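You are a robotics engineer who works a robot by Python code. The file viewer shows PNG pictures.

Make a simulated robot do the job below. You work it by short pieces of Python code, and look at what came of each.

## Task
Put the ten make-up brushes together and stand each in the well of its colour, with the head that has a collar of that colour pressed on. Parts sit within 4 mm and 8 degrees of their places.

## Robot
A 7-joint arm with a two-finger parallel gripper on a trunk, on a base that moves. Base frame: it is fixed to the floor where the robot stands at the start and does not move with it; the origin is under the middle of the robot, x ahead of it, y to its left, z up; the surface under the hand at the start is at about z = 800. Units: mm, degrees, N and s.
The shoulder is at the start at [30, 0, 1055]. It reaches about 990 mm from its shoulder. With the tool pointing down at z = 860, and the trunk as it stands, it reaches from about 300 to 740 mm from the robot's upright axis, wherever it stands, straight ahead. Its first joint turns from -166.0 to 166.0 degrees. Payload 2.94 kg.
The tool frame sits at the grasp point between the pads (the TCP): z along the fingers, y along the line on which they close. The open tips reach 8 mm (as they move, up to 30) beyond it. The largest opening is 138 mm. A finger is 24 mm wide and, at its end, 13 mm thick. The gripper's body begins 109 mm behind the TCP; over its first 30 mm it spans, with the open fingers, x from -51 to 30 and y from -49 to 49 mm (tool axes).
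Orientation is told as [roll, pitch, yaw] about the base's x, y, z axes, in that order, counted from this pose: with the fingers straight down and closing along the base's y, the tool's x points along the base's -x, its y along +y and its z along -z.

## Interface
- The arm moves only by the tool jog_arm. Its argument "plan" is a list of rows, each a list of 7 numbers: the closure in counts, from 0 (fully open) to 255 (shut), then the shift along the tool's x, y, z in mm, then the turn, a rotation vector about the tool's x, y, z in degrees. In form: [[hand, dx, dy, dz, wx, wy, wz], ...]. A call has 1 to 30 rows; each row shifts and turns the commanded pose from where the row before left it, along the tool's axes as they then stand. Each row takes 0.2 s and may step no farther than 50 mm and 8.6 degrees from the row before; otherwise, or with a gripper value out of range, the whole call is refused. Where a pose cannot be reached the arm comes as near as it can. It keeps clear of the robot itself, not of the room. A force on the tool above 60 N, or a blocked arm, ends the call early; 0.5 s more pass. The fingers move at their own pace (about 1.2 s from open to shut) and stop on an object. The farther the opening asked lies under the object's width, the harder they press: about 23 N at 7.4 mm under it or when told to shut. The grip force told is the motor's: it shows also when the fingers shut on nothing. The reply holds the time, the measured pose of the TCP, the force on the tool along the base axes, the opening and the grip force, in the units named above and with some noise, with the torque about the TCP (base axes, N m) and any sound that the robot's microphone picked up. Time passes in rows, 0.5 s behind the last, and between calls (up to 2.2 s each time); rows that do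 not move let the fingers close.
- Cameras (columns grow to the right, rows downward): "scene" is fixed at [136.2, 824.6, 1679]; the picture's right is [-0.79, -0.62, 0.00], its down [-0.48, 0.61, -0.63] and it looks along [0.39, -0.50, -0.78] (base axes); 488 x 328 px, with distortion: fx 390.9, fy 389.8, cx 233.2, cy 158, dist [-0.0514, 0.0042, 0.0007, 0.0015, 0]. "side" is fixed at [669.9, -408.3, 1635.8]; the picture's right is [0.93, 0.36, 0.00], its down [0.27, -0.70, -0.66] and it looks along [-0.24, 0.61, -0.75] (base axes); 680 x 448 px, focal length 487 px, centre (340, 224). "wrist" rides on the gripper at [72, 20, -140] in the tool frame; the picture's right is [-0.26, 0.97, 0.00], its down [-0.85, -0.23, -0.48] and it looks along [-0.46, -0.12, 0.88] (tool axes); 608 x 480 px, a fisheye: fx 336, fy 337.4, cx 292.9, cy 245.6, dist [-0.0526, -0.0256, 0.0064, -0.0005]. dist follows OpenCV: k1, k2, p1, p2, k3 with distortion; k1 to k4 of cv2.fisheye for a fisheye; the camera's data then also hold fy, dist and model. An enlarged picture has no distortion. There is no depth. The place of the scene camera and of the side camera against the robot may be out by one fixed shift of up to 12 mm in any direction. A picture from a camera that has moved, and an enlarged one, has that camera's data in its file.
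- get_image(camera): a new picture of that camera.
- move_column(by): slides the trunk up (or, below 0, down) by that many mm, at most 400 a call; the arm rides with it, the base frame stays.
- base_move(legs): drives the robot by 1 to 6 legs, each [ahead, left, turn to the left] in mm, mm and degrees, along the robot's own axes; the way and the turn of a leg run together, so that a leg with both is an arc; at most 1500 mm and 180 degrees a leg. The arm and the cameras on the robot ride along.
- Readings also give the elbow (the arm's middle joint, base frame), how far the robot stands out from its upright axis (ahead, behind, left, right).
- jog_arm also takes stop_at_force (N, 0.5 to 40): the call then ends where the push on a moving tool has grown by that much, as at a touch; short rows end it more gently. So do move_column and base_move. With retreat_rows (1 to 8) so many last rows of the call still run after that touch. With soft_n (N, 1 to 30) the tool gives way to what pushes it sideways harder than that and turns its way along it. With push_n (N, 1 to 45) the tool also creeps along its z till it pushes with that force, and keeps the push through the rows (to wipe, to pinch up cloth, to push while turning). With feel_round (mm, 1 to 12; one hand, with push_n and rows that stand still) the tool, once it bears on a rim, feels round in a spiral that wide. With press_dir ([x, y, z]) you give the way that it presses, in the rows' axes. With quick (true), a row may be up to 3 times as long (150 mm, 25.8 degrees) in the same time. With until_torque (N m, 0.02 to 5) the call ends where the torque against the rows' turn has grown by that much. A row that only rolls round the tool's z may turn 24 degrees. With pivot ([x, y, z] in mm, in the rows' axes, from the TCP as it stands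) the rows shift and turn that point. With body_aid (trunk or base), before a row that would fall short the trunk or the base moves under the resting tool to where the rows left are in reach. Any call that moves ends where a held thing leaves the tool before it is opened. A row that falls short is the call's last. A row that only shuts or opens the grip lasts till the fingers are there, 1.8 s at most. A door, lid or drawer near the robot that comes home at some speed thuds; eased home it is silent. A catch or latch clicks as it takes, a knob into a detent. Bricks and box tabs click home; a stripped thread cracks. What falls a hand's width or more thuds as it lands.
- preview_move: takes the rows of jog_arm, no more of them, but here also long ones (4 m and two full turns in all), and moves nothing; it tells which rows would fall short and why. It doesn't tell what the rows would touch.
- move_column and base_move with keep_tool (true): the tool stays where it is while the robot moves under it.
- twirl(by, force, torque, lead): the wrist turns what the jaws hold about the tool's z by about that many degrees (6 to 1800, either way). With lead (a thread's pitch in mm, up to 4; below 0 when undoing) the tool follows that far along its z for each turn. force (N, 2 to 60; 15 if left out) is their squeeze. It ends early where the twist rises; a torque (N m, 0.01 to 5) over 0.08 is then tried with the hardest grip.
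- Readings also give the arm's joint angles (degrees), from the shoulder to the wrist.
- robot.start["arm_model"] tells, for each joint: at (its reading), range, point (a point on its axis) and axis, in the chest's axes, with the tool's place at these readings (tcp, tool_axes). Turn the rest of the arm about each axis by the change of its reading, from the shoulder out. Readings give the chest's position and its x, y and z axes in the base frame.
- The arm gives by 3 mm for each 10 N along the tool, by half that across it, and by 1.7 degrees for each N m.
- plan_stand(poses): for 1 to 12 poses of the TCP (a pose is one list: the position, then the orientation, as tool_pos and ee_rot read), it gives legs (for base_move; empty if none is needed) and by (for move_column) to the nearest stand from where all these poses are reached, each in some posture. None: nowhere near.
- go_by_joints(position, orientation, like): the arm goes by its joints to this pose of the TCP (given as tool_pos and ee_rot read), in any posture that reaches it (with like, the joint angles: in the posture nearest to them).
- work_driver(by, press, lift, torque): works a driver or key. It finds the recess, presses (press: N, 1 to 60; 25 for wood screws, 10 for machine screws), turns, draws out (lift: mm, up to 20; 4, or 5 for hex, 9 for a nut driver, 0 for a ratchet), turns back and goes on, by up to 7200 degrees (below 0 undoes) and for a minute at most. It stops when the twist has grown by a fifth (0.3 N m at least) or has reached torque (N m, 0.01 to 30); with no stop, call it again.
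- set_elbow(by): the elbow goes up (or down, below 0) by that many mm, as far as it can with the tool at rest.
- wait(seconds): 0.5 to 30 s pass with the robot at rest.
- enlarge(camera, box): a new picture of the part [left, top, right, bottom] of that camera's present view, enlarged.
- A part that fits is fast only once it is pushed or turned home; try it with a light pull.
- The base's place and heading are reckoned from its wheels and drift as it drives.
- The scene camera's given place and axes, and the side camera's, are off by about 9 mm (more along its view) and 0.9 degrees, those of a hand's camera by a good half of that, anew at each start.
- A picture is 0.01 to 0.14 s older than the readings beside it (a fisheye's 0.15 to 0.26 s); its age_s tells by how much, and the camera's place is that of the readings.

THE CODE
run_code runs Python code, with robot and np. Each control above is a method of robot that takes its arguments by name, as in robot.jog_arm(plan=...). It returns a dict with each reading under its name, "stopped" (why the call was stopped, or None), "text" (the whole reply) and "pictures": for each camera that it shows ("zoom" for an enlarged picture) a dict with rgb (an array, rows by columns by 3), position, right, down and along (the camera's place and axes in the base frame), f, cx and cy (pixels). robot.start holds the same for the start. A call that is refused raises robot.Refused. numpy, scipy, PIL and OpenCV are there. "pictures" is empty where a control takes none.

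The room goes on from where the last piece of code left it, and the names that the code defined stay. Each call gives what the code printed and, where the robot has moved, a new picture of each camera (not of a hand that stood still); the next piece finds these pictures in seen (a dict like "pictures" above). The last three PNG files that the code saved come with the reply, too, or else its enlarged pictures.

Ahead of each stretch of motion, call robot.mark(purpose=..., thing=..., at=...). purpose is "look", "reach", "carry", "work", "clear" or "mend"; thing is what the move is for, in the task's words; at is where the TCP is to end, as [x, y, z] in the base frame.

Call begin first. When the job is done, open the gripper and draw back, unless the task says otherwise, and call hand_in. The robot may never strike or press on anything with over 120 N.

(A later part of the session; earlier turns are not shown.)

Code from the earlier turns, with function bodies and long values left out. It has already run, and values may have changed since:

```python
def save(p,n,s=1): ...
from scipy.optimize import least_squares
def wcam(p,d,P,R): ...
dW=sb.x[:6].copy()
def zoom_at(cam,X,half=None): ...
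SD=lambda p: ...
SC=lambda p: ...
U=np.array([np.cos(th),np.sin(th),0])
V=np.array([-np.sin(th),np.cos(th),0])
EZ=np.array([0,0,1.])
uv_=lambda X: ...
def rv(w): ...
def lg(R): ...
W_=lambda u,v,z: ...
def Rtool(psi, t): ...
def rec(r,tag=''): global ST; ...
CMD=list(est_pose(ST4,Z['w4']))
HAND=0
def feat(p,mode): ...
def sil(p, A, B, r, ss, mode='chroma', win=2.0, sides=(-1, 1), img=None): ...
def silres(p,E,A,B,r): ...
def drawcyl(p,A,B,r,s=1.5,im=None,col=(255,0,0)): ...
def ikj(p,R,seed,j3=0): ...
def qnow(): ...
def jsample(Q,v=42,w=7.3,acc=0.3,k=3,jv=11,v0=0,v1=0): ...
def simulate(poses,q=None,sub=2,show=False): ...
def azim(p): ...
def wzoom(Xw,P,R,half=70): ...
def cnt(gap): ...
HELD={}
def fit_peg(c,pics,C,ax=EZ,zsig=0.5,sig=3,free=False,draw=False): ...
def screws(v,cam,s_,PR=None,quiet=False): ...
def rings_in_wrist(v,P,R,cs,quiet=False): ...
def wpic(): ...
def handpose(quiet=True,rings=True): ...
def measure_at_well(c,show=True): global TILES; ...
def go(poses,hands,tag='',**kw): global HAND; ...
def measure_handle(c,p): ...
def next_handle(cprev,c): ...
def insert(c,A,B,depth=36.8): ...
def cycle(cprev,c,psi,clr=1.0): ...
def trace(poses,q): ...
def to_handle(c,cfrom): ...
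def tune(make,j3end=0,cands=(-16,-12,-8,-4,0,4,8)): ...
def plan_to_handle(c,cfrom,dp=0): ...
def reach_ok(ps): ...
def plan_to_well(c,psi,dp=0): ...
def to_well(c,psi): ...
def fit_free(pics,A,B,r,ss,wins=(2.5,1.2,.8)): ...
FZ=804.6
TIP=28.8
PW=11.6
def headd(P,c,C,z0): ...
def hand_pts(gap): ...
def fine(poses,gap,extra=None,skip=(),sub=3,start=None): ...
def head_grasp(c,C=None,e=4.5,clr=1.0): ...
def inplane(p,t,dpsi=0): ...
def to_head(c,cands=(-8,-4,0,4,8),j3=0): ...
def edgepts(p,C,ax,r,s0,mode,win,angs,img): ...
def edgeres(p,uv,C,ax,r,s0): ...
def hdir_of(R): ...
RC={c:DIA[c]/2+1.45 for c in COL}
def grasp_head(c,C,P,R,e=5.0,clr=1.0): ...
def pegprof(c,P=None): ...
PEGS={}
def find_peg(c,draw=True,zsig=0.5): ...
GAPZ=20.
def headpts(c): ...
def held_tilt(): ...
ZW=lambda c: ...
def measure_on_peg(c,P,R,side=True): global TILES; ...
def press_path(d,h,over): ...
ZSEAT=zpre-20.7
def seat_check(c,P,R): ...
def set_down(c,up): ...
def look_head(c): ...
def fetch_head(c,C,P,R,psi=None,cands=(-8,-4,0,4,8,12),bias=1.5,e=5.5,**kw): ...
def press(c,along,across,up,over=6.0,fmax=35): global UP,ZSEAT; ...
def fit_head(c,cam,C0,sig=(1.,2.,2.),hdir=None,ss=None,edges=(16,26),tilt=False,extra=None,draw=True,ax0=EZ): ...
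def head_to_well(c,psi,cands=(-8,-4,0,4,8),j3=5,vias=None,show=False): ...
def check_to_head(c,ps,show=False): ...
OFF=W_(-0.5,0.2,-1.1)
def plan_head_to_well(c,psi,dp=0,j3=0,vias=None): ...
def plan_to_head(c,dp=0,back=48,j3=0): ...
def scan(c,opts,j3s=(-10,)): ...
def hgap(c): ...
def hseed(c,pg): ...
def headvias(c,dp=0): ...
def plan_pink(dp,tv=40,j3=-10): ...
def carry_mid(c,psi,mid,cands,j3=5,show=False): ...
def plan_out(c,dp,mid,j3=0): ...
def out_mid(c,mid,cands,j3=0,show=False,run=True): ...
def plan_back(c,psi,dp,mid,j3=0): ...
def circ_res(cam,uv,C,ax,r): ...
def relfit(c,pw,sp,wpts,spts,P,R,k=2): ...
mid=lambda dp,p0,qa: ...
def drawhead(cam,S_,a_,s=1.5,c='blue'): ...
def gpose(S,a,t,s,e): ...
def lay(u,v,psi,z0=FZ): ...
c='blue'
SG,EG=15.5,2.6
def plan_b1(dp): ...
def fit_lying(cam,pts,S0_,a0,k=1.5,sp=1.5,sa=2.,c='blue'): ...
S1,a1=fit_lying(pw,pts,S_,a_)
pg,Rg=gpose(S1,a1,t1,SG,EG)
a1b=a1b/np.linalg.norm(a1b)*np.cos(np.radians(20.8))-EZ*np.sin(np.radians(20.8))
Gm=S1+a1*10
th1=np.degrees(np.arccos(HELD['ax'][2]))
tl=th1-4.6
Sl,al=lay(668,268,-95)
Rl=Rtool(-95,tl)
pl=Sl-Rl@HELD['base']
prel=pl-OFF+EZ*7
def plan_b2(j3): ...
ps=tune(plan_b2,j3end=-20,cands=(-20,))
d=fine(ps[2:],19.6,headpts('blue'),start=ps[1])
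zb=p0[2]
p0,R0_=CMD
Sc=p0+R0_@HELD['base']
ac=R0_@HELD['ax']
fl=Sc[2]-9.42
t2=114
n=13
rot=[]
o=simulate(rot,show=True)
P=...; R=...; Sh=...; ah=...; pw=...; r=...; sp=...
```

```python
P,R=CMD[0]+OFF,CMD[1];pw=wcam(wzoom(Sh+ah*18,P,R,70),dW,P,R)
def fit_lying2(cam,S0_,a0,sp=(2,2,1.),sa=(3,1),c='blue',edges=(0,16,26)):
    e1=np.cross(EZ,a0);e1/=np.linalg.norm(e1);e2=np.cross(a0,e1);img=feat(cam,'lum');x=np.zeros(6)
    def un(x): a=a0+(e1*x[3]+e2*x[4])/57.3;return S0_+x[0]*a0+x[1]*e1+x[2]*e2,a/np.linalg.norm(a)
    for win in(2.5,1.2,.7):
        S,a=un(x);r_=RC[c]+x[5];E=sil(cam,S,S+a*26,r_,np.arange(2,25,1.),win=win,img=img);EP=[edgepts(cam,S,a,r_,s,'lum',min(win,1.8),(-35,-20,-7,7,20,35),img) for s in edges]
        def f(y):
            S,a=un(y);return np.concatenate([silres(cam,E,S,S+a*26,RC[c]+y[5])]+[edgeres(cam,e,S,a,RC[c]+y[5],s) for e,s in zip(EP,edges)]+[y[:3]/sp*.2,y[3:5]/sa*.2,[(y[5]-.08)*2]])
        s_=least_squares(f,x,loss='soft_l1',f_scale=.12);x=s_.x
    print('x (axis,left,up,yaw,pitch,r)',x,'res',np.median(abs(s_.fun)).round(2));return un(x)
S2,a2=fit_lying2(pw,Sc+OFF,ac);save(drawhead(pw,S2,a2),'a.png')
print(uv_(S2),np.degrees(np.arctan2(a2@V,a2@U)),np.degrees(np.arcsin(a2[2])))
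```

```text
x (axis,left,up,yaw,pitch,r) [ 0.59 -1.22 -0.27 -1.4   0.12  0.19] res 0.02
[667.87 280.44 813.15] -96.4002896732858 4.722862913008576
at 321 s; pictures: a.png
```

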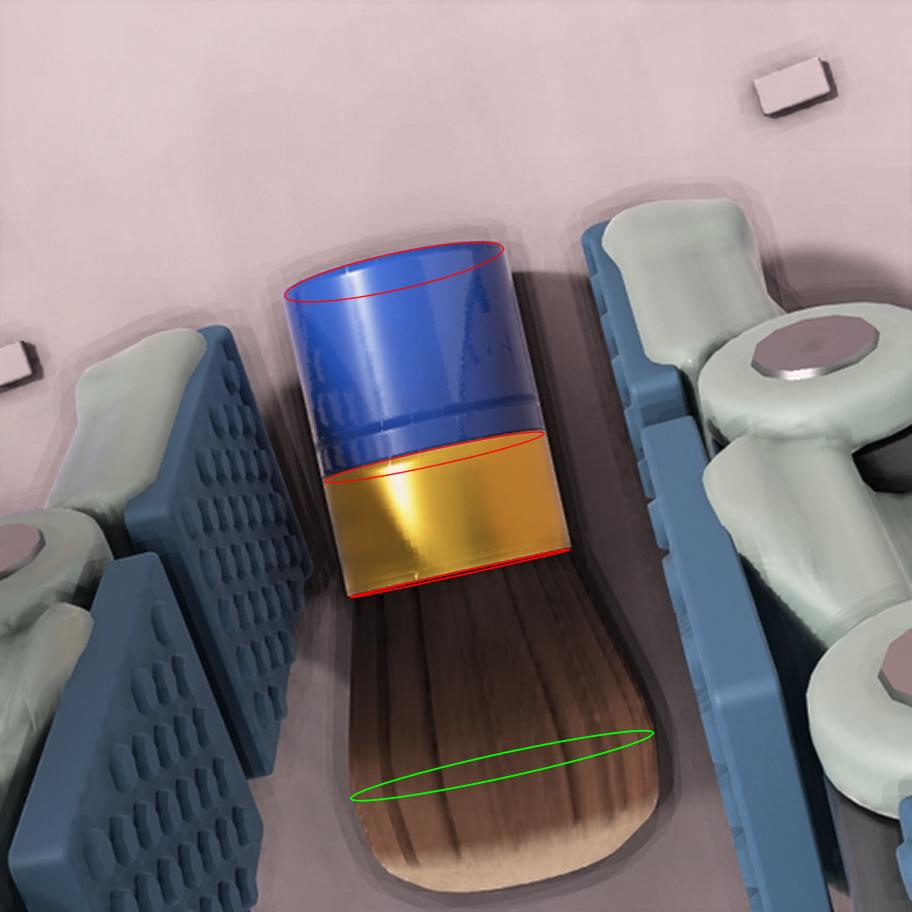

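```python
pg,Rg=gpose(S2,a2,t2,13.8,4.8);pc=pg-OFF;print(uv_(pc-CMD[0]),min((pc+Rg@[sx*PW,0,TIP])[2] for sx in(-1,1))-fl)
p0,R0_=CMD;mids=((p0+pc)/2,rv(.5*lg(Rg@R0_.T))@R0_)
r=go([mids,(pc,Rg),(pc,Rg),(pc,Rg)],[HAND,HAND,HAND,255],'regrasp blue')
assert r['stopped'] is None and abs(r['finger_gap']-2*RC[c]-.7)<1.6,'grip'
HELD.update(c='blue',ax=Rg.T@a2,base=Rg.T@(S2-pg));print(held_tilt(),HELD)
P,R=CMD[0]+OFF,CMD[1];pw=wcam(wzoom(S2+a2*18,P,R,70),dW,P,R);S3,a3=fit_lying2(pw,S2,a2,sp=(2,.7,1.));save(drawhead(pw,S3,a3),'a.png')
def plan_b3(dp,psi=-43):
    t=held_tilt();Rw=Rtool(psi,t);pre=PEGS[c]+EZ*GAPZ-Rw@HELD['base']-OFF;qa=qnow();p0,R0_=CMD;qe=ikj(pre,Rw,inplane(pre,t),0)
    Q=[qa,ikj(p0+EZ*45,R0_,qa,qa[2]),ikj(W_(645,215,945),Rtool(-75,98),qa,-5),inplane(W_(585,115,1010),68,-10+dp),inplane(W_(515,85,1030),40,dp/2-3),ikj(pre+EZ*40,Rw,qe,0),qe]
    return jsample(Q,v=47,w=8.2,jv=13)
ps=tune(plan_b3,j3end=0,cands=(-8,-4,0,4,8));o=simulate(ps,show=True);d=fine(ps,19.6,headpts('blue'))
```

```text
[-1.83 -0.32 -2.47] 1.2283427768101092
regrasp blue | t 322.0 stop None uvz [665.19 258.34 838.4 ] rot [0.2, 24.2, -89.0] F [-0.1, -0.3, 0.0] gap 19.8 grip 23.1 q [13.9, 68.9, -8.3, 61.2, 35.0, 63.2, 51.9]
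   meas-cmd uvz [-0.56  1.47  1.09] rot [ 0.18 -0.2   0.23] M [-0.01, -0.01, 0.0]
28.722862913008584 {'c': 'blue', 'ax': array([-0.88,  0.  , -0.48]), 'butt': array([85.03,  0.  , 34.47]), 'base': array([12.1 ,  0.  , 30.63])}
x (axis,left,up,yaw,pitch,r) [ 1.2  -0.3   0.46 -1.25 -0.51 -0.25] res 0.06
  tuned -8 rows 18
    [666. 257. 847.] [14. 68. -9. 61. 35. 64. 52.]
    [664. 253. 869.] [13. 65. -9. 63. 33. 65. 52.]
    [657. 241. 895.] [ 12.  61. -11.  65.  30.  65.  49.]
    [648. 223. 916.] [ 10.  58. -13.  68.  26.  63.  45.]
    [638. 201. 933.] [  9.  54. -15.  72.  22.  60.  41.]
    [628. 178. 949.] [  7.  50. -16.  77.  18.  55.  37.]
    [618. 156. 963.] [  7.  46. -18.  82.  15.  49.  32.]
    [609. 140. 976.] [  7.  42. -18.  89.  13.  41.  26.]
    [602. 130. 986.] [  8.  37. -17.  96.  11.  32.  20.]
    [595. 126. 993.] [ 11.  33. -13. 103.  12.  22.  12.]
    [587. 125. 999.] [ 17.  29.  -6. 111.  13.  10.   4.]
    [ 574.  118. 1004.] [ 25.  27.   1. 119.  12.  -3.  -0.]
    [ 554.  104. 1007.] [ 28.  26.   3. 126.  10. -16.  -1.]
    [ 530.   88. 1007.] [ 27.  26.   1. 132.  10. -29.  -2.]
    [ 510.   78. 1001.] [ 28.  29.  -0. 136.  10. -42.  -2.]
    [500.  76. 987.] [ 28.  34.  -0. 138.   8. -52.  -1.]
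    [497.  77. 968.] [ 28.  38.  -0. 138.   7. -58.  -0.]
    [496.  77. 958.] [ 29.  40.  -0. 138.   7. -59.  -0.]
  sim {'spray': 34, 'water': 137, 'wall': 217, 'shelf': 74} err 0.0 end [ 29.  40.  -0. 138.   7. -59.  -0.] j3 -18.0 3.0
  fine {'table': 6.5, 'tray': 1.9, 'w_blue': 8.0, 'w_red': 18.4}
at 322 s; pictures: scene, wrist, side, a.png
```

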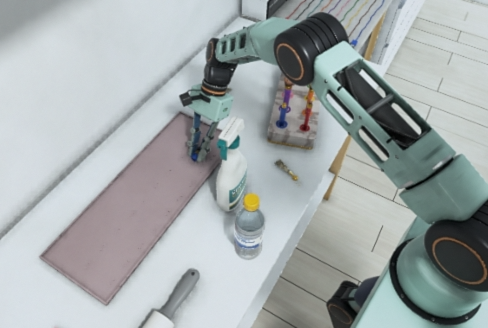

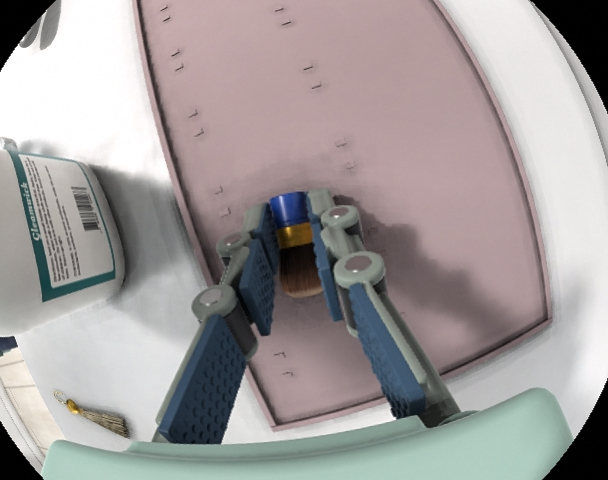

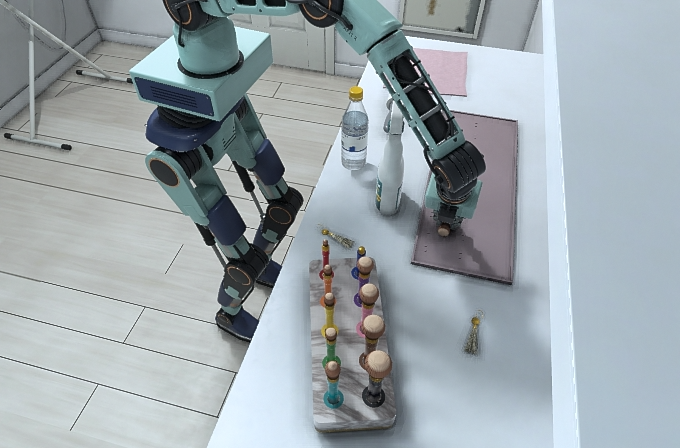

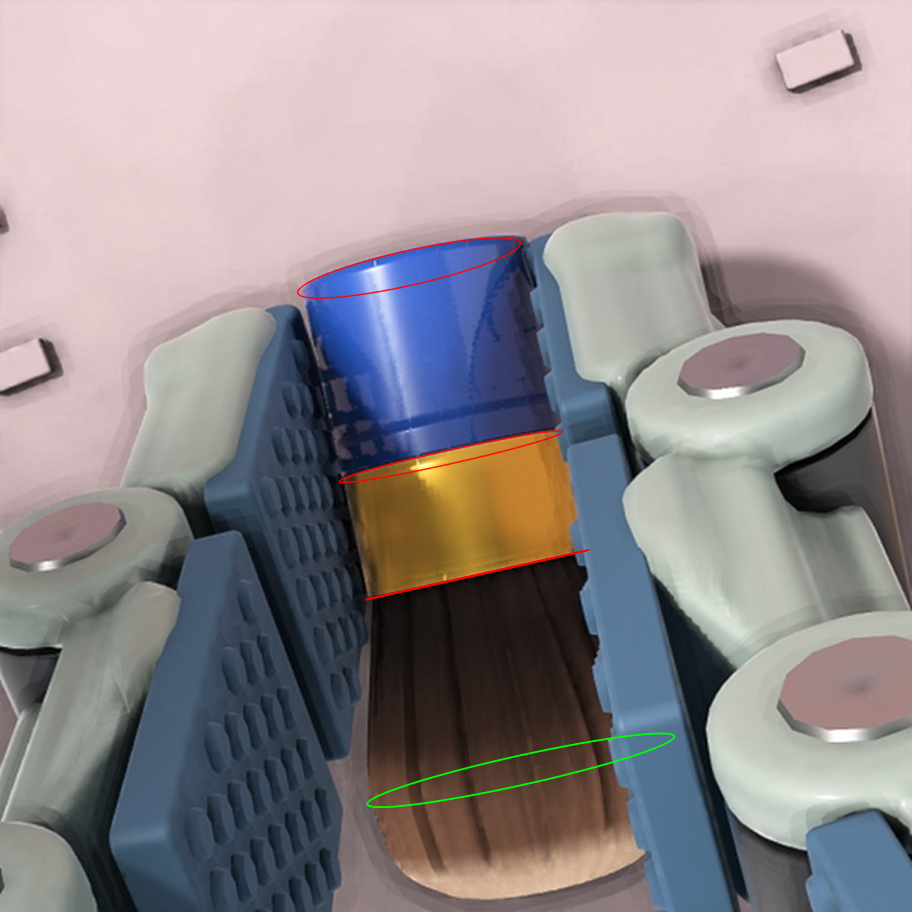

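```python
HELD['base']=HELD['base']+HELD['ax']*1.1
def plan_b3(dp,psi=-42):
    t=held_tilt();Rw=Rtool(psi,t);pre=PEGS[c]+EZ*GAPZ-Rw@HELD['base']-OFF;qa=qnow();p0,R0_=CMD;qe=ikj(pre,Rw,inplane(pre,t),3)
    Q=[qa,ikj(p0+EZ*45,R0_,qa,qa[2]),ikj(W_(655,200,945),Rtool(-75,98),qa,-5),inplane(W_(590,80,1015),68,-6+dp),inplane(W_(512,68,1035),40,dp/2-2),ikj(pre+EZ*40,Rw,qe,3),qe]
    return jsample(Q,v=47,w=8.2,jv=13)
ps=tune(plan_b3,j3end=3,cands=(-8,-4,0,4));o=simulate(ps);d=fine(ps,19.6,headpts('blue'))
if o[0]>40 and o[1]<.5 and min(v for k,v in d.items() if k not in('tray','table','rim'))>6 and reach_ok(ps) and len(ps)<=30:
    robot.mark(purpose='carry',thing='blue head',at=(ps[-1][0]-EZ*GAPZ).round().tolist())
    r=go(ps,255,'carry head blue');P,R=handpose(rings=False);C1,ax1=measure_on_peg(c,P,R)
    pw=wcam(wzoom(PEGS[c]+EZ*20,P,R,55),dW,P,R);sp=SD(zoom_at('side',PEGS[c]+EZ*20));save(pw,'b.png');save(sp,'c.png',2)
```

```text
tuned -8 rows 19
  sim {'spray': 63, 'water': 141, 'wall': 217, 'shelf': 71} err 0.0 end [ 33.  40.   3. 138.   6. -60.  -3.] j3 -17.0 4.0
  fine {'table': 6.4, 'tray': 1.8, 'w_blue': 8.0, 'w_red': 17.7}
carry head blue | t 326.2 stop None uvz [495.12  77.96 958.5 ] rot [0.0, -61.2, -35.0] F [-0.2, -0.8, -0.1] gap 19.8 grip 22.8 q [32.6, 40.3, 3.3, 138.1, 6.2, -59.7, -2.6]
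   meas-cmd uvz [-1.01  0.8   1.14] rot [ 0.05  0.06 -0.09] M [-0.02, -0.03, 0.01]
  hand: obs 8 cost 1.8 pose-cmd [-1.49  0.58  0.3 ] [-0.    0.04 -0.1 ]
  peg in wrist view: across 0.33 height -3.29 r 8.4 res 0.01
  head blue shift [0.01 0.03 0.11] tilt [-0.02 -0.5 ] r 9.68 res [0.04, 0.01, 0.05, -0.07]
  side before [ 0.25 -0.13 -0.17 -0.15 -0.15 -0.09]
  head blue shift [0.24 0.02 0.08] tilt [-0.09 -0.84] r 9.67 res [0.05, 0.0, 0.07, -0.05]
  side after [ 0.08 -0.04 -0.08 -0.07 -0.06 -0.01]
  collar-peg (along, across, up) [-0.76 -0.41 21.47] model [-1.   -0.42 21.39] tilt [-0.06 -0.81]
at 326 s; pictures: scene, wrist, side, a.png, b.png, c.png
```

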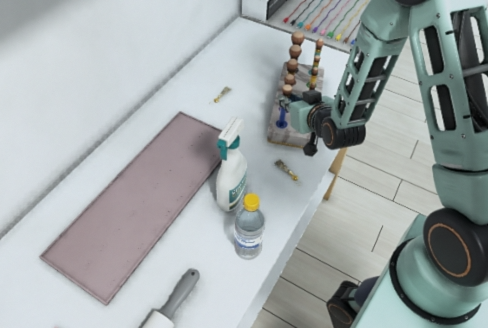

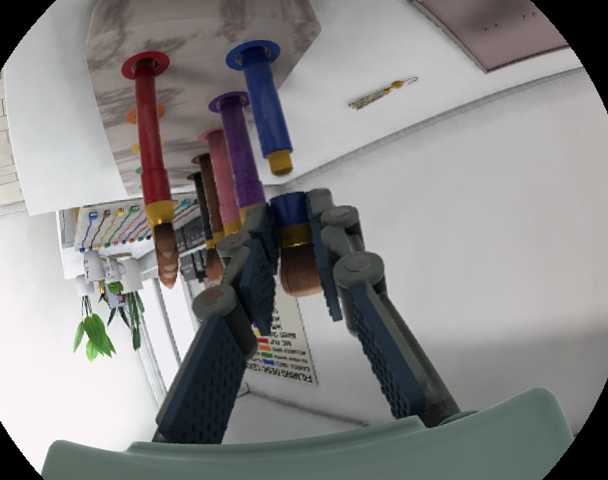

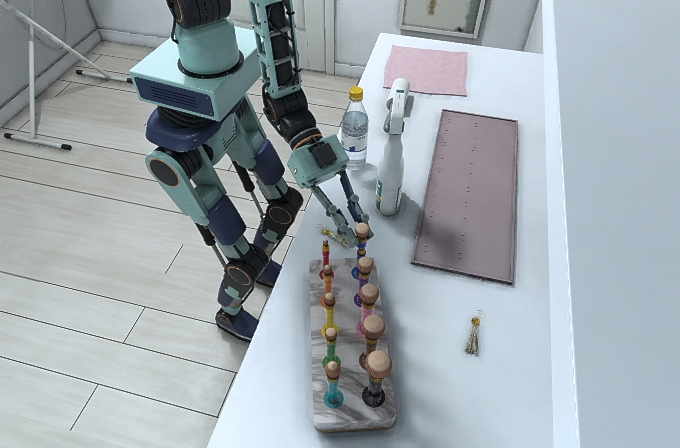

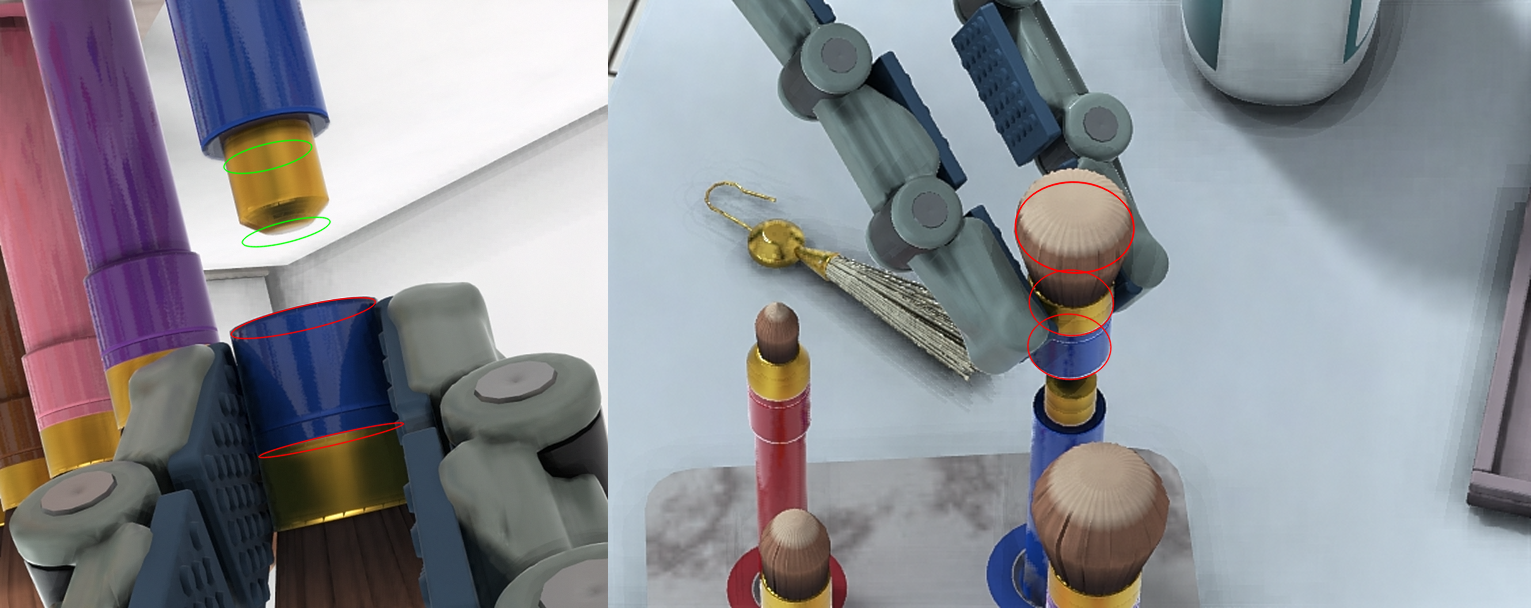

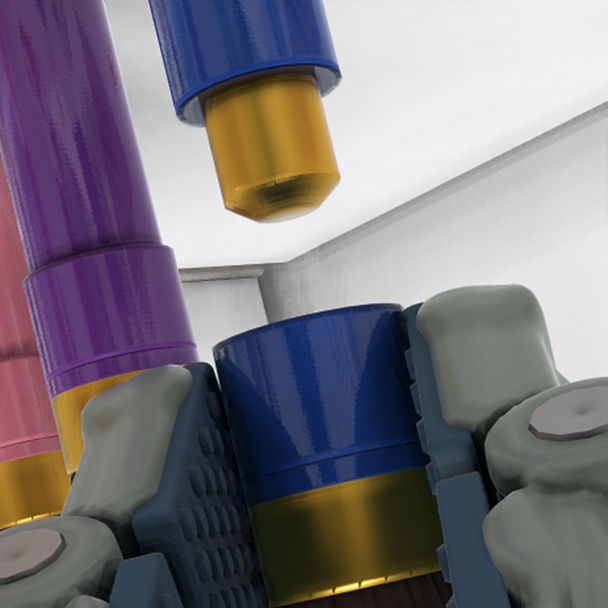

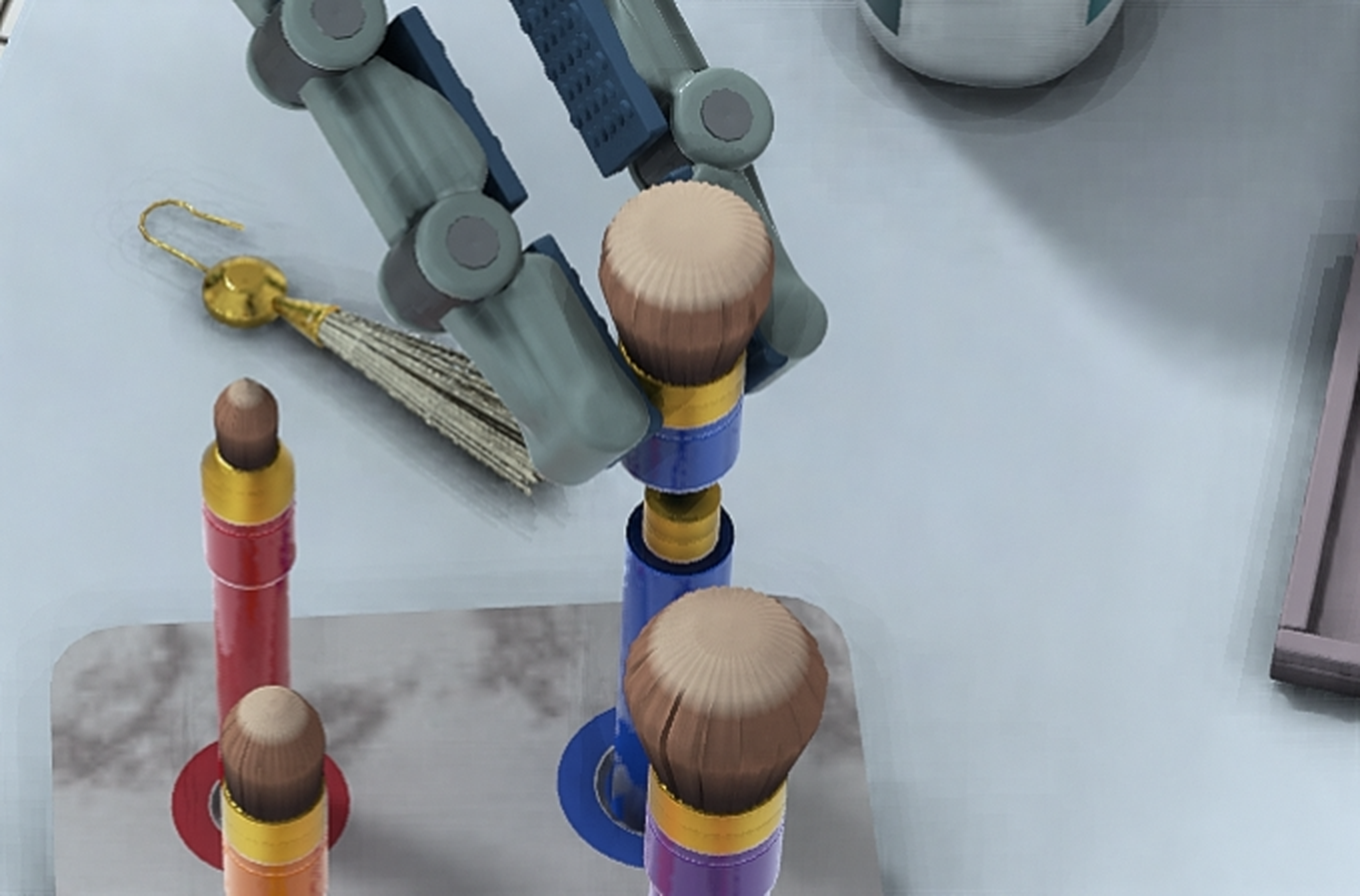

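```python
wp={'sh':[(175,113),(185,100),(220,83),(270,68),(315,62),(338,68),(341,78),(330,91),(190,124),(203,126)],0:[(213,348),(240,334),(290,316),(345,306),(395,304)],16:[(251,505),(300,493),(360,479),(420,467)],26:[(275,606),(330,594),(390,580),(435,569)]}
spp={'sh':[(626,537),(734,534),(680,575),(645,567),(715,566)],0:[(683,492),(645,483),(720,482),(739,450)],16:[(690,429),(665,429),(725,416)],26:[(685,386),(650,377),(722,375)],'tuft':[(599,265),(773,262)]}
rel=relfit(c,pw,sp,wp,spp,P,R)
```

```text
rel [ 0.07 -1.08 23.56] sd [0.26 0.18 0.14] tilt [ 0.25 -1.07] 
 x [-0.25  0.14 -0.54  0.82 -0.51  1.62  0.22 -1.1  -0.92  0.43 -1.72  0.13 -0.05 -0.13  0.33 -0.02 -0.09] 
 res [ 1.8  0.2 -1.9 -1.5  0.5  0.7 -0.2 -0.5 -0.2 -0.2 -0.4 -1.3  0.9  0.1  0.6  0.8 -1.6 -1.6 -0.4  0.5 -0.2  0.2  1.1 -0.2  1.6 -1.1  0.6 -0.1 -0.2 -0.3  0.7
 -1.1  1.1  2.5  0.5 -0.4 -0.7 -1.4  0.3 -0.5]
at 326 s; pictures: none, as the robot has not moved
```

```python
ok=press('blue',-0.1,-0.9,24.1,over=6.3);print(ok)
```

```text
fine {'w_red': 18.0}
slide on blue | t 328.0 stop stopped in row 7: the force on the tool changed by as much as was asked; the commanded pose now lies on the row's line, as far along as the tool got uvz [496.84  78.05 946.6 ] rot [0.1, -61.3, -35.2] F [1.1, -0.5, -0.4] gap 19.8 grip 22.8 q [33.4, 42.6, 4.3, 137.3, 6.3, -61.5, -3.2]
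   meas-cmd uvz [0.03 0.29 0.  ] rot [ 0.02 -0.05 -0.2 ] M [0.03, 0.03, 0.02]
left to seat 13.337745049706882
False
at 328 s; pictures: scene, wrist, side
```

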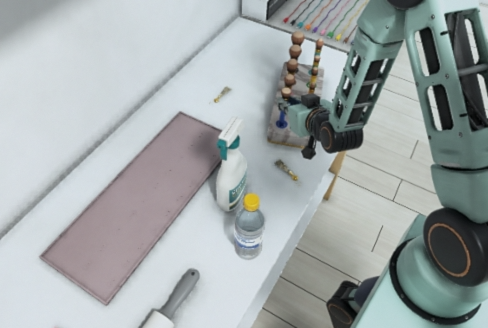

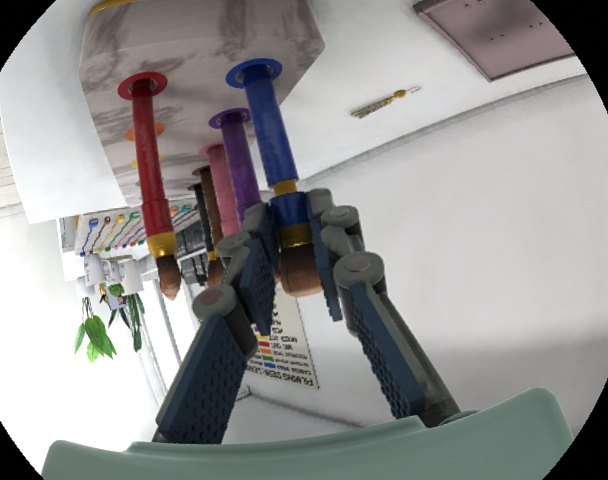

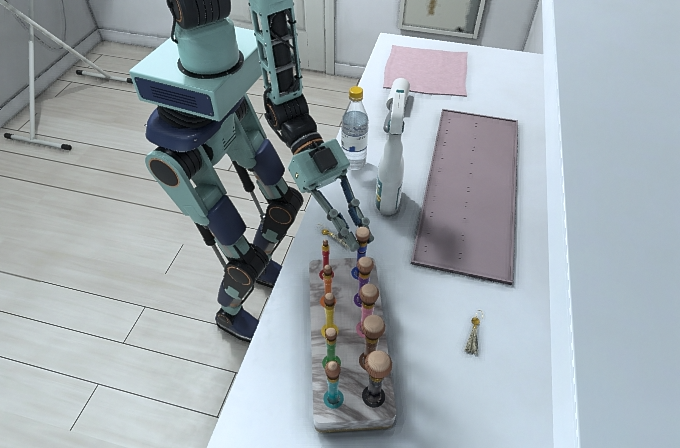

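```python
P,R=handpose(rings=False)
pw=wcam(wzoom(PEGS[c]+EZ*10,P,R,45),dW,P,R);sp=SD(zoom_at('side',PEGS[c]+EZ*15));sc=SC(zoom_at('scene',PEGS[c]+EZ*15));save(pw,'a.png');save(sp,'b.png',2);save(sc,'c.png',2)
print(ST['text'] if 'text' in ST else ST)
```

```text
hand: obs 8 cost 0.9 pose-cmd [-0.78  0.24 -0.04] [-0.05 -0.1  -0.2 ]
time_s: 328.0
tool_pos: [483.4, 138.8, 946.6]
ee_rot: [0.1, -61.3, -35.2]
wrist_force: [1.1, -0.5, -0.4]
moment: [0.03, 0.03, 0.02]
finger_gap: 19.8
grip_force: 22.8
joint angles: [33.4, 42.6, 4.3, 137.3, 6.3, -61.5, -3.2]
elbow: [248.7, 276.9, 1425.3]
joints allow a turn about the tool's z of: [280.0, -290.0]
trunk travel left (down, up): [-406.0, 48.0]
robot x, y, heading: [-8.2, 426.5, 0.0]
stands out: [529.0, 283.0, 283.0, 321.0]
chest position: [-6.8, 425.4, 1184.9]
chest axes: [[1.0, -0.0008, -0.0001], [0.0008, 1.0, 0.0001], [0.0001, -0.0001, 1.0]]
stopped in row 7: the force on the tool changed by as much as was asked; the commanded pose now lies on the row's line, as far along as the tool got
at 328 s; pictures: a.png, b.png, c.png
```

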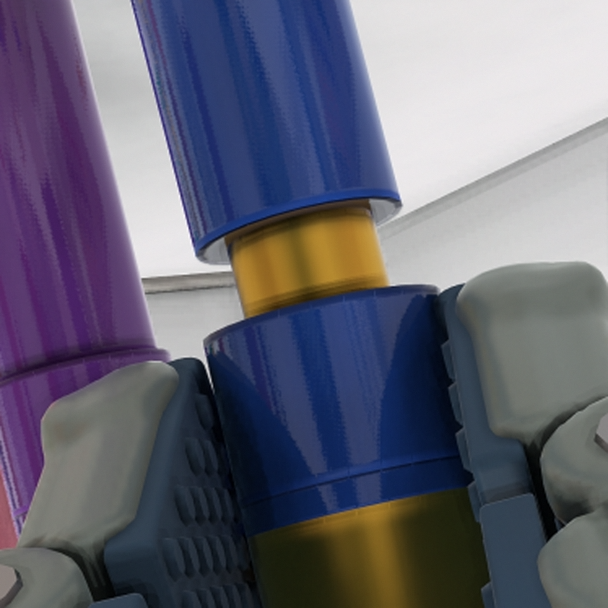

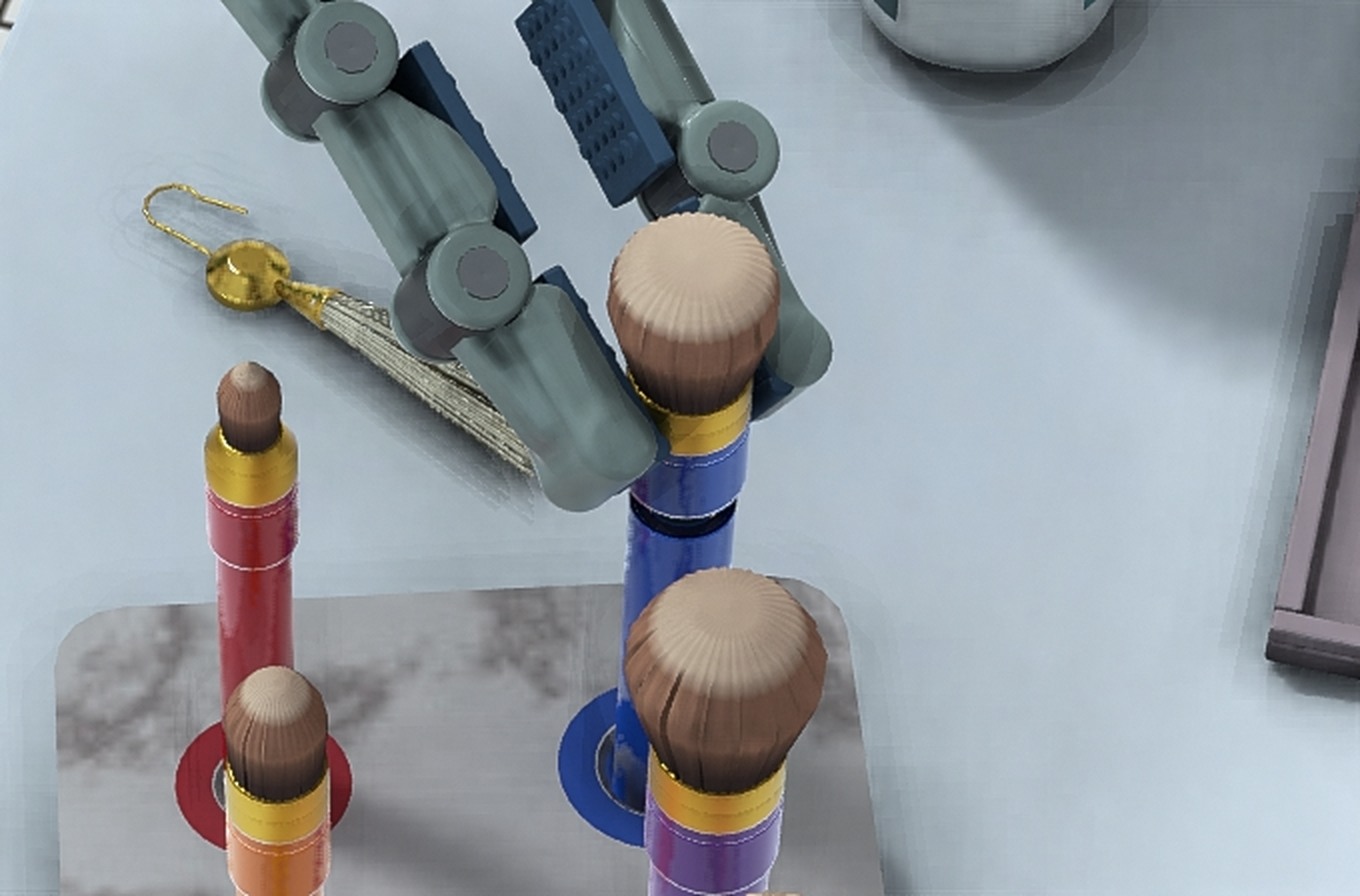

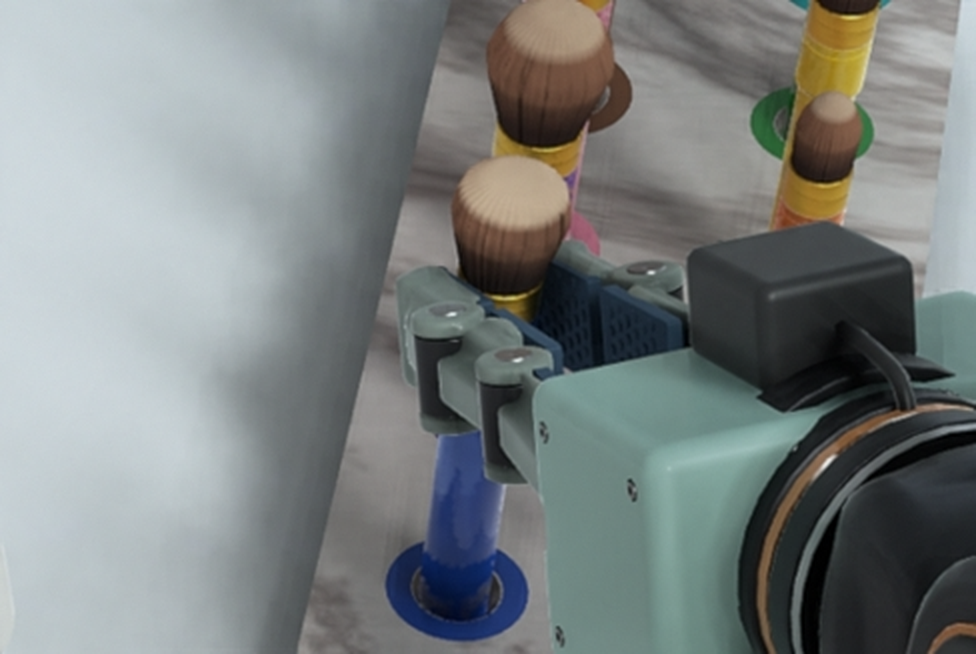

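```python
p0,R0_=CMD;left=p0[2]-ZSEAT;over=6.0
robot.mark(purpose='work',thing='blue head',at=(p0-EZ*left).round().tolist())
zs=list(np.linspace(0,left-5.5,4)[1:])+list(np.linspace(left-5.5,left+over,7)[1:]);ps=[(p0-EZ*z,R0_) for z in zs]
r=go(ps+[ps[-1]],255,'press home blue',stop_at_force=35);snap='snap' in r['text'];print(snap)
if snap and r['stopped'] is None:
    p0,R0_=CMD;r=go([(p0+EZ*(over+4)*k,R0_) for k in(.3,.7,1)],255,'pull blue')
P,R=handpose(rings=False);pw,u,gold=seat_check(c,P,R);save(pw,'c.png');print(u,gold)
```

```text
press home blue | t 330.2 stop None uvz [497.48  77.57 935.8 ] rot [0.1, -62.9, -35.2] F [-0.5, -0.7, 16.2] gap 19.8 grip 22.8 q [33.1, 46.1, 4.0, 136.4, 6.1, -65.5, -3.0]
   meas-cmd uvz [ 0.68 -0.19  8.54] rot [-1.05 -1.23 -0.2 ] M [-0.25, -0.21, -0.03] heard: snap
True
pull blue | t 331.0 stop None uvz [495.2   78.66 937.8 ] rot [0.1, -61.6, -35.3] F [0.5, -0.9, 1.1] gap 19.8 grip 23.3 q [33.2, 44.7, 4.0, 136.8, 6.2, -63.3, -3.0]
   meas-cmd uvz [-1.6   0.9   0.54] rot [-0.18 -0.27 -0.3 ] M [-0.03, -0.04, -0.03]
  hand: obs 8 cost 0.9 pose-cmd [-1.38  0.32 -0.77] [-0.23 -0.24 -0.21]
  head blue shift [-0.04 -0.05  0.12] tilt [-0. -0.] r 9.66 res [0.04, 0.02, -0.02]
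  collar above its seat 0.5 gold visible mm 0.0
0.47124721195746133 0.0
at 331 s; pictures: scene, wrist, side, c.png
```

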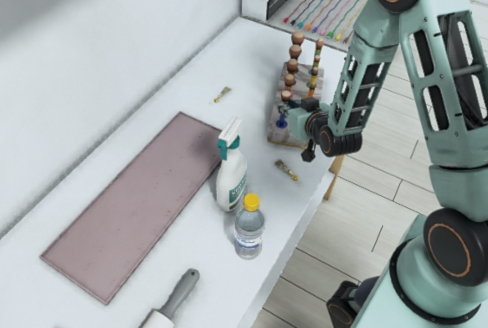

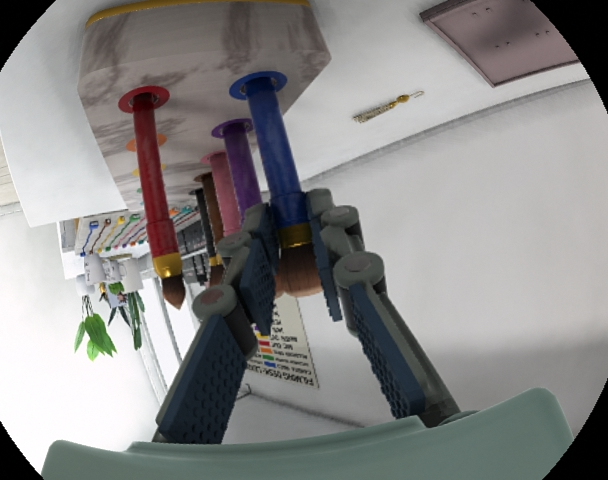

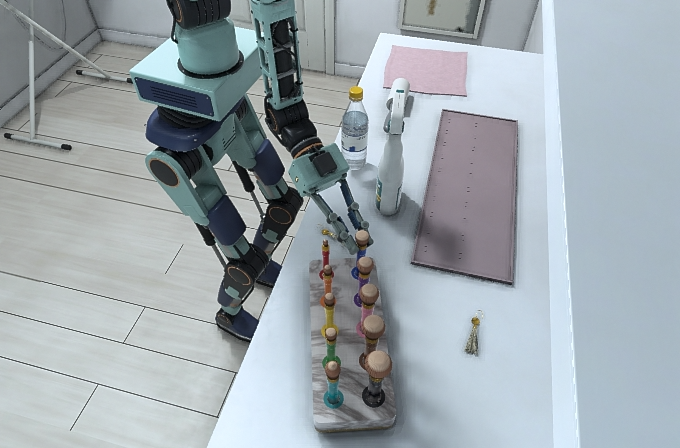

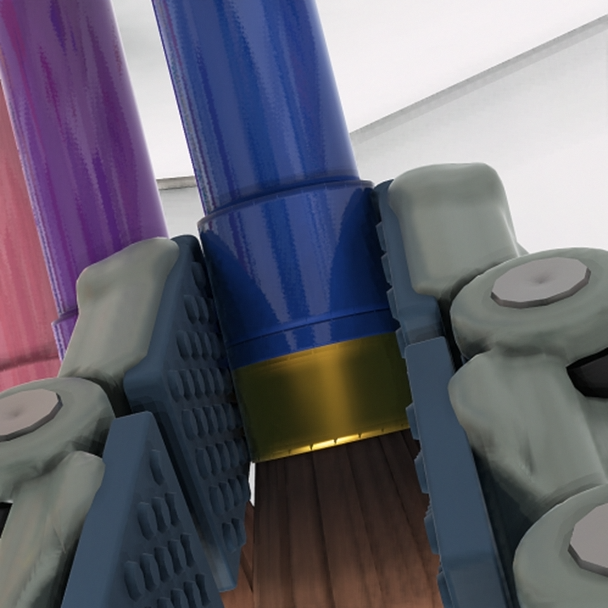

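```python
sp=SD(zoom_at('side',PEGS[c]+EZ*15));si=feat(sp,'lum')
for k in('blue','red'):
    o=[]
    for s_ in(0,16):
        e=edgepts(sp,PEGS[k]+EZ*(1.5 if k=='blue' else 0),EZ,RC[k],s_,'lum',2.8,(0,10,20,30),si);o.append(edgeres(sp,e,PEGS[k],EZ,RC[k],s_).round(1))
    print(k,o)
im=drawcyl(sp,PEGS[c],PEGS[c]+EZ*16,RC[c],2);save(drawcyl(sp,PEGS['red'],PEGS['red']+EZ*16,RC['red'],2,im),'a.png')
# wrist view: collar height over the well ring
pw=wcam(wpic(),dW,P,R);print(rings_in_wrist(None,P,R,['blue','red'],False))
```

```text
blue [array([2.1, 2.1, 1.2, 1.5]), array([0.8, 1.3, 1. , 1.2])]
red [array([1.1, 0.9, 0.7, 1.1]), array([0.6, 0.9, 1. , 1. ])]
[]
at 331 s; pictures: a.png
```

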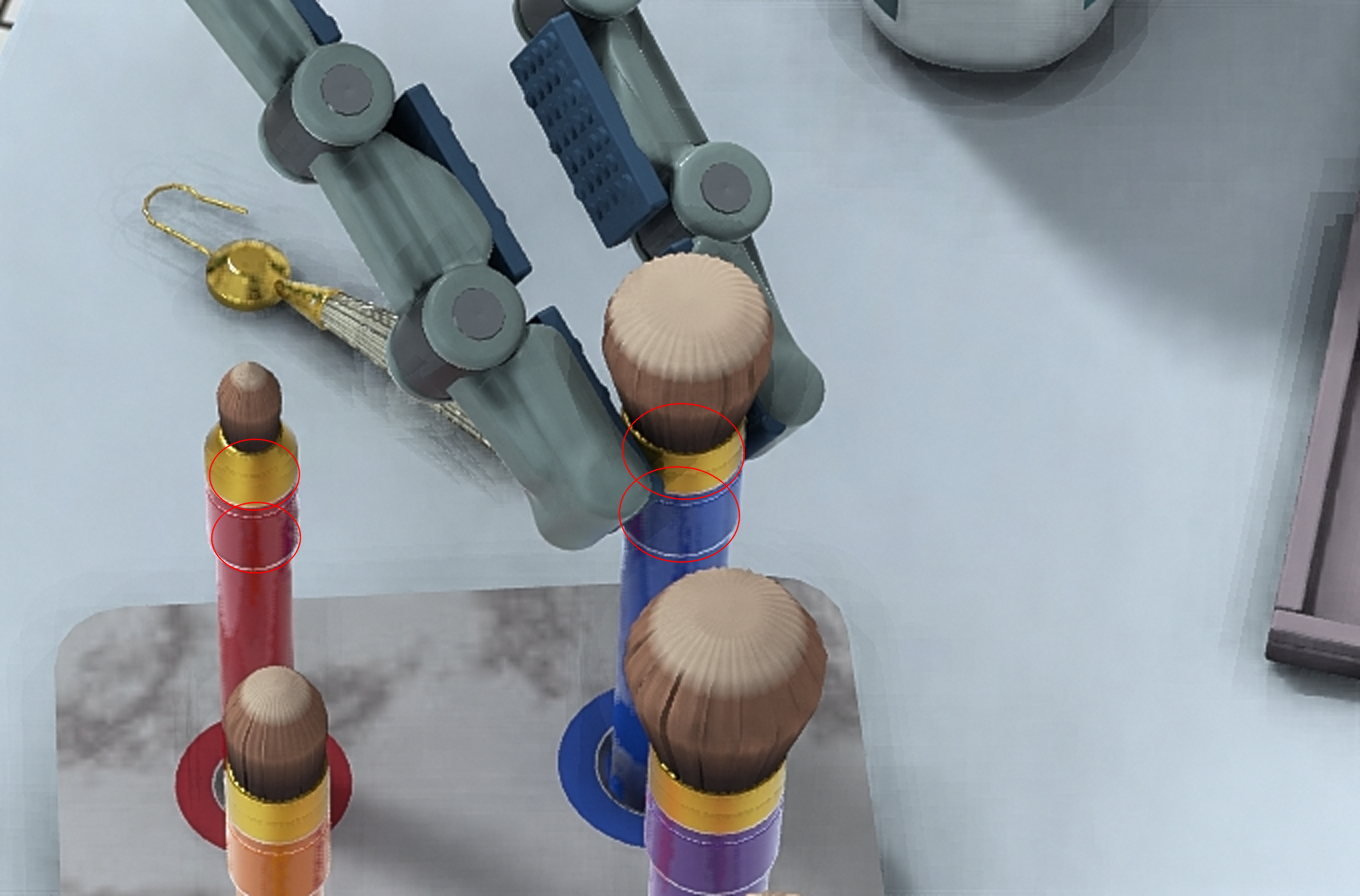

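```python
p0,R0_=CMD;robot.mark(purpose='work',thing='blue head',at=(p0+EZ*3).round().tolist())
r=go([(p0+EZ*1.5,R0_),(p0+EZ*3,R0_)],255,'pull blue')
P,R=handpose(rings=False);pw,u,gold=seat_check(c,P,R);save(pw,'c.png');print(u,gold)
if gold<.5 and u>2: set_down('blue',3.8)
```

```text
pull blue | t 331.7 stop None uvz [496.02  77.15 939.3 ] rot [0.2, -61.4, -35.3] F [-0.1, -0.5, -0.1] gap 19.8 grip 22.8 q [33.2, 44.0, 4.1, 137.0, 6.3, -62.6, -3.0]
   meas-cmd uvz [-0.78 -0.62 -0.96] rot [-0.01 -0.16 -0.22] M [-0.02, -0.01, -0.01]
  hand: obs 8 cost 1.0 pose-cmd [-1.19  0.83 -0.35] [-0.11 -0.15 -0.19]
  head blue shift [-0.04 -0.04  0.16] tilt [-0. -0.] r 9.69 res [0.04, 0.03, -0.03]
  collar above its seat 3.9 gold visible mm 0.0
3.872978080200596 0.0
release blue | t 332.8 stop None uvz [497.1   78.52 936.6 ] rot [0.4, -61.2, -35.5] F [0.0, 0.8, 0.2] gap 30.5 grip 0.0 q [33.2, 44.4, 4.1, 136.7, 6.1, -62.4, -2.8]
   meas-cmd uvz [0.29 0.76 0.14] rot [ 0.19 -0.07 -0.24] M [0.0, 0.01, 0.0]
at 333 s; pictures: scene, wrist, side, c.png
```

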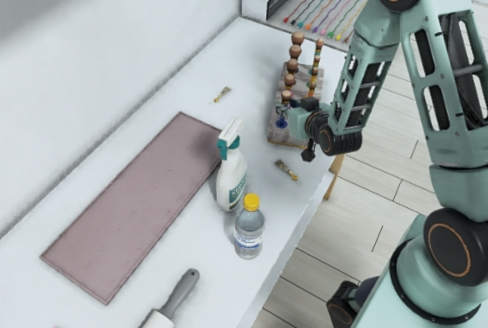

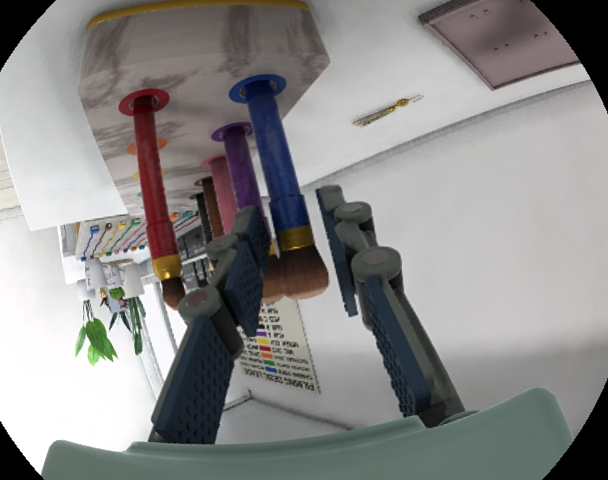

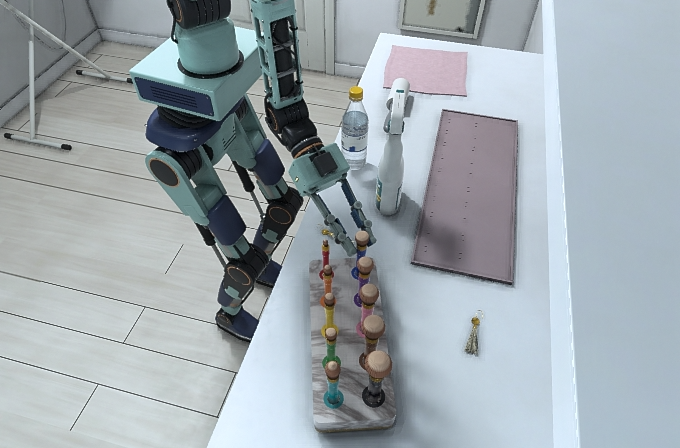

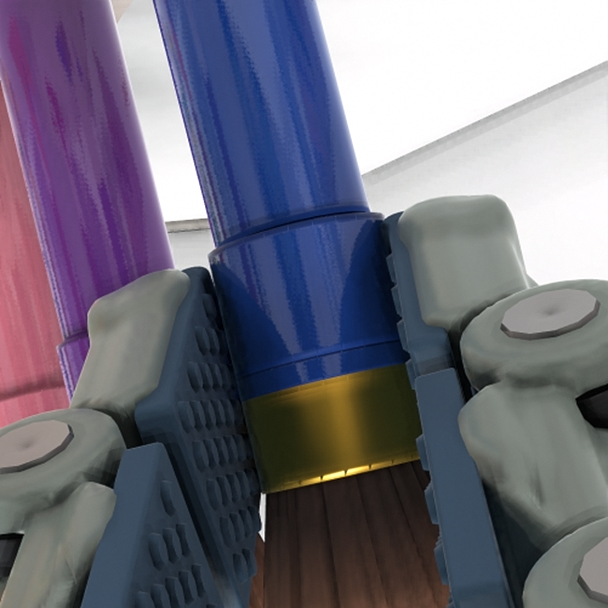

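```python
P,R=handpose(rings=False)
a=wzoom(PEGS['blue']+EZ*2,P,R,40);b=wzoom(PEGS['red']+EZ*2,P,R,40);save(np.hstack([a['rgb'],b['rgb']]),'a.png')
```

```text
hand: obs 8 cost 2.1 pose-cmd [-1.23  0.91 -0.14] [ 0.24  0.01 -0.21]
at 333 s; pictures: a.png
```

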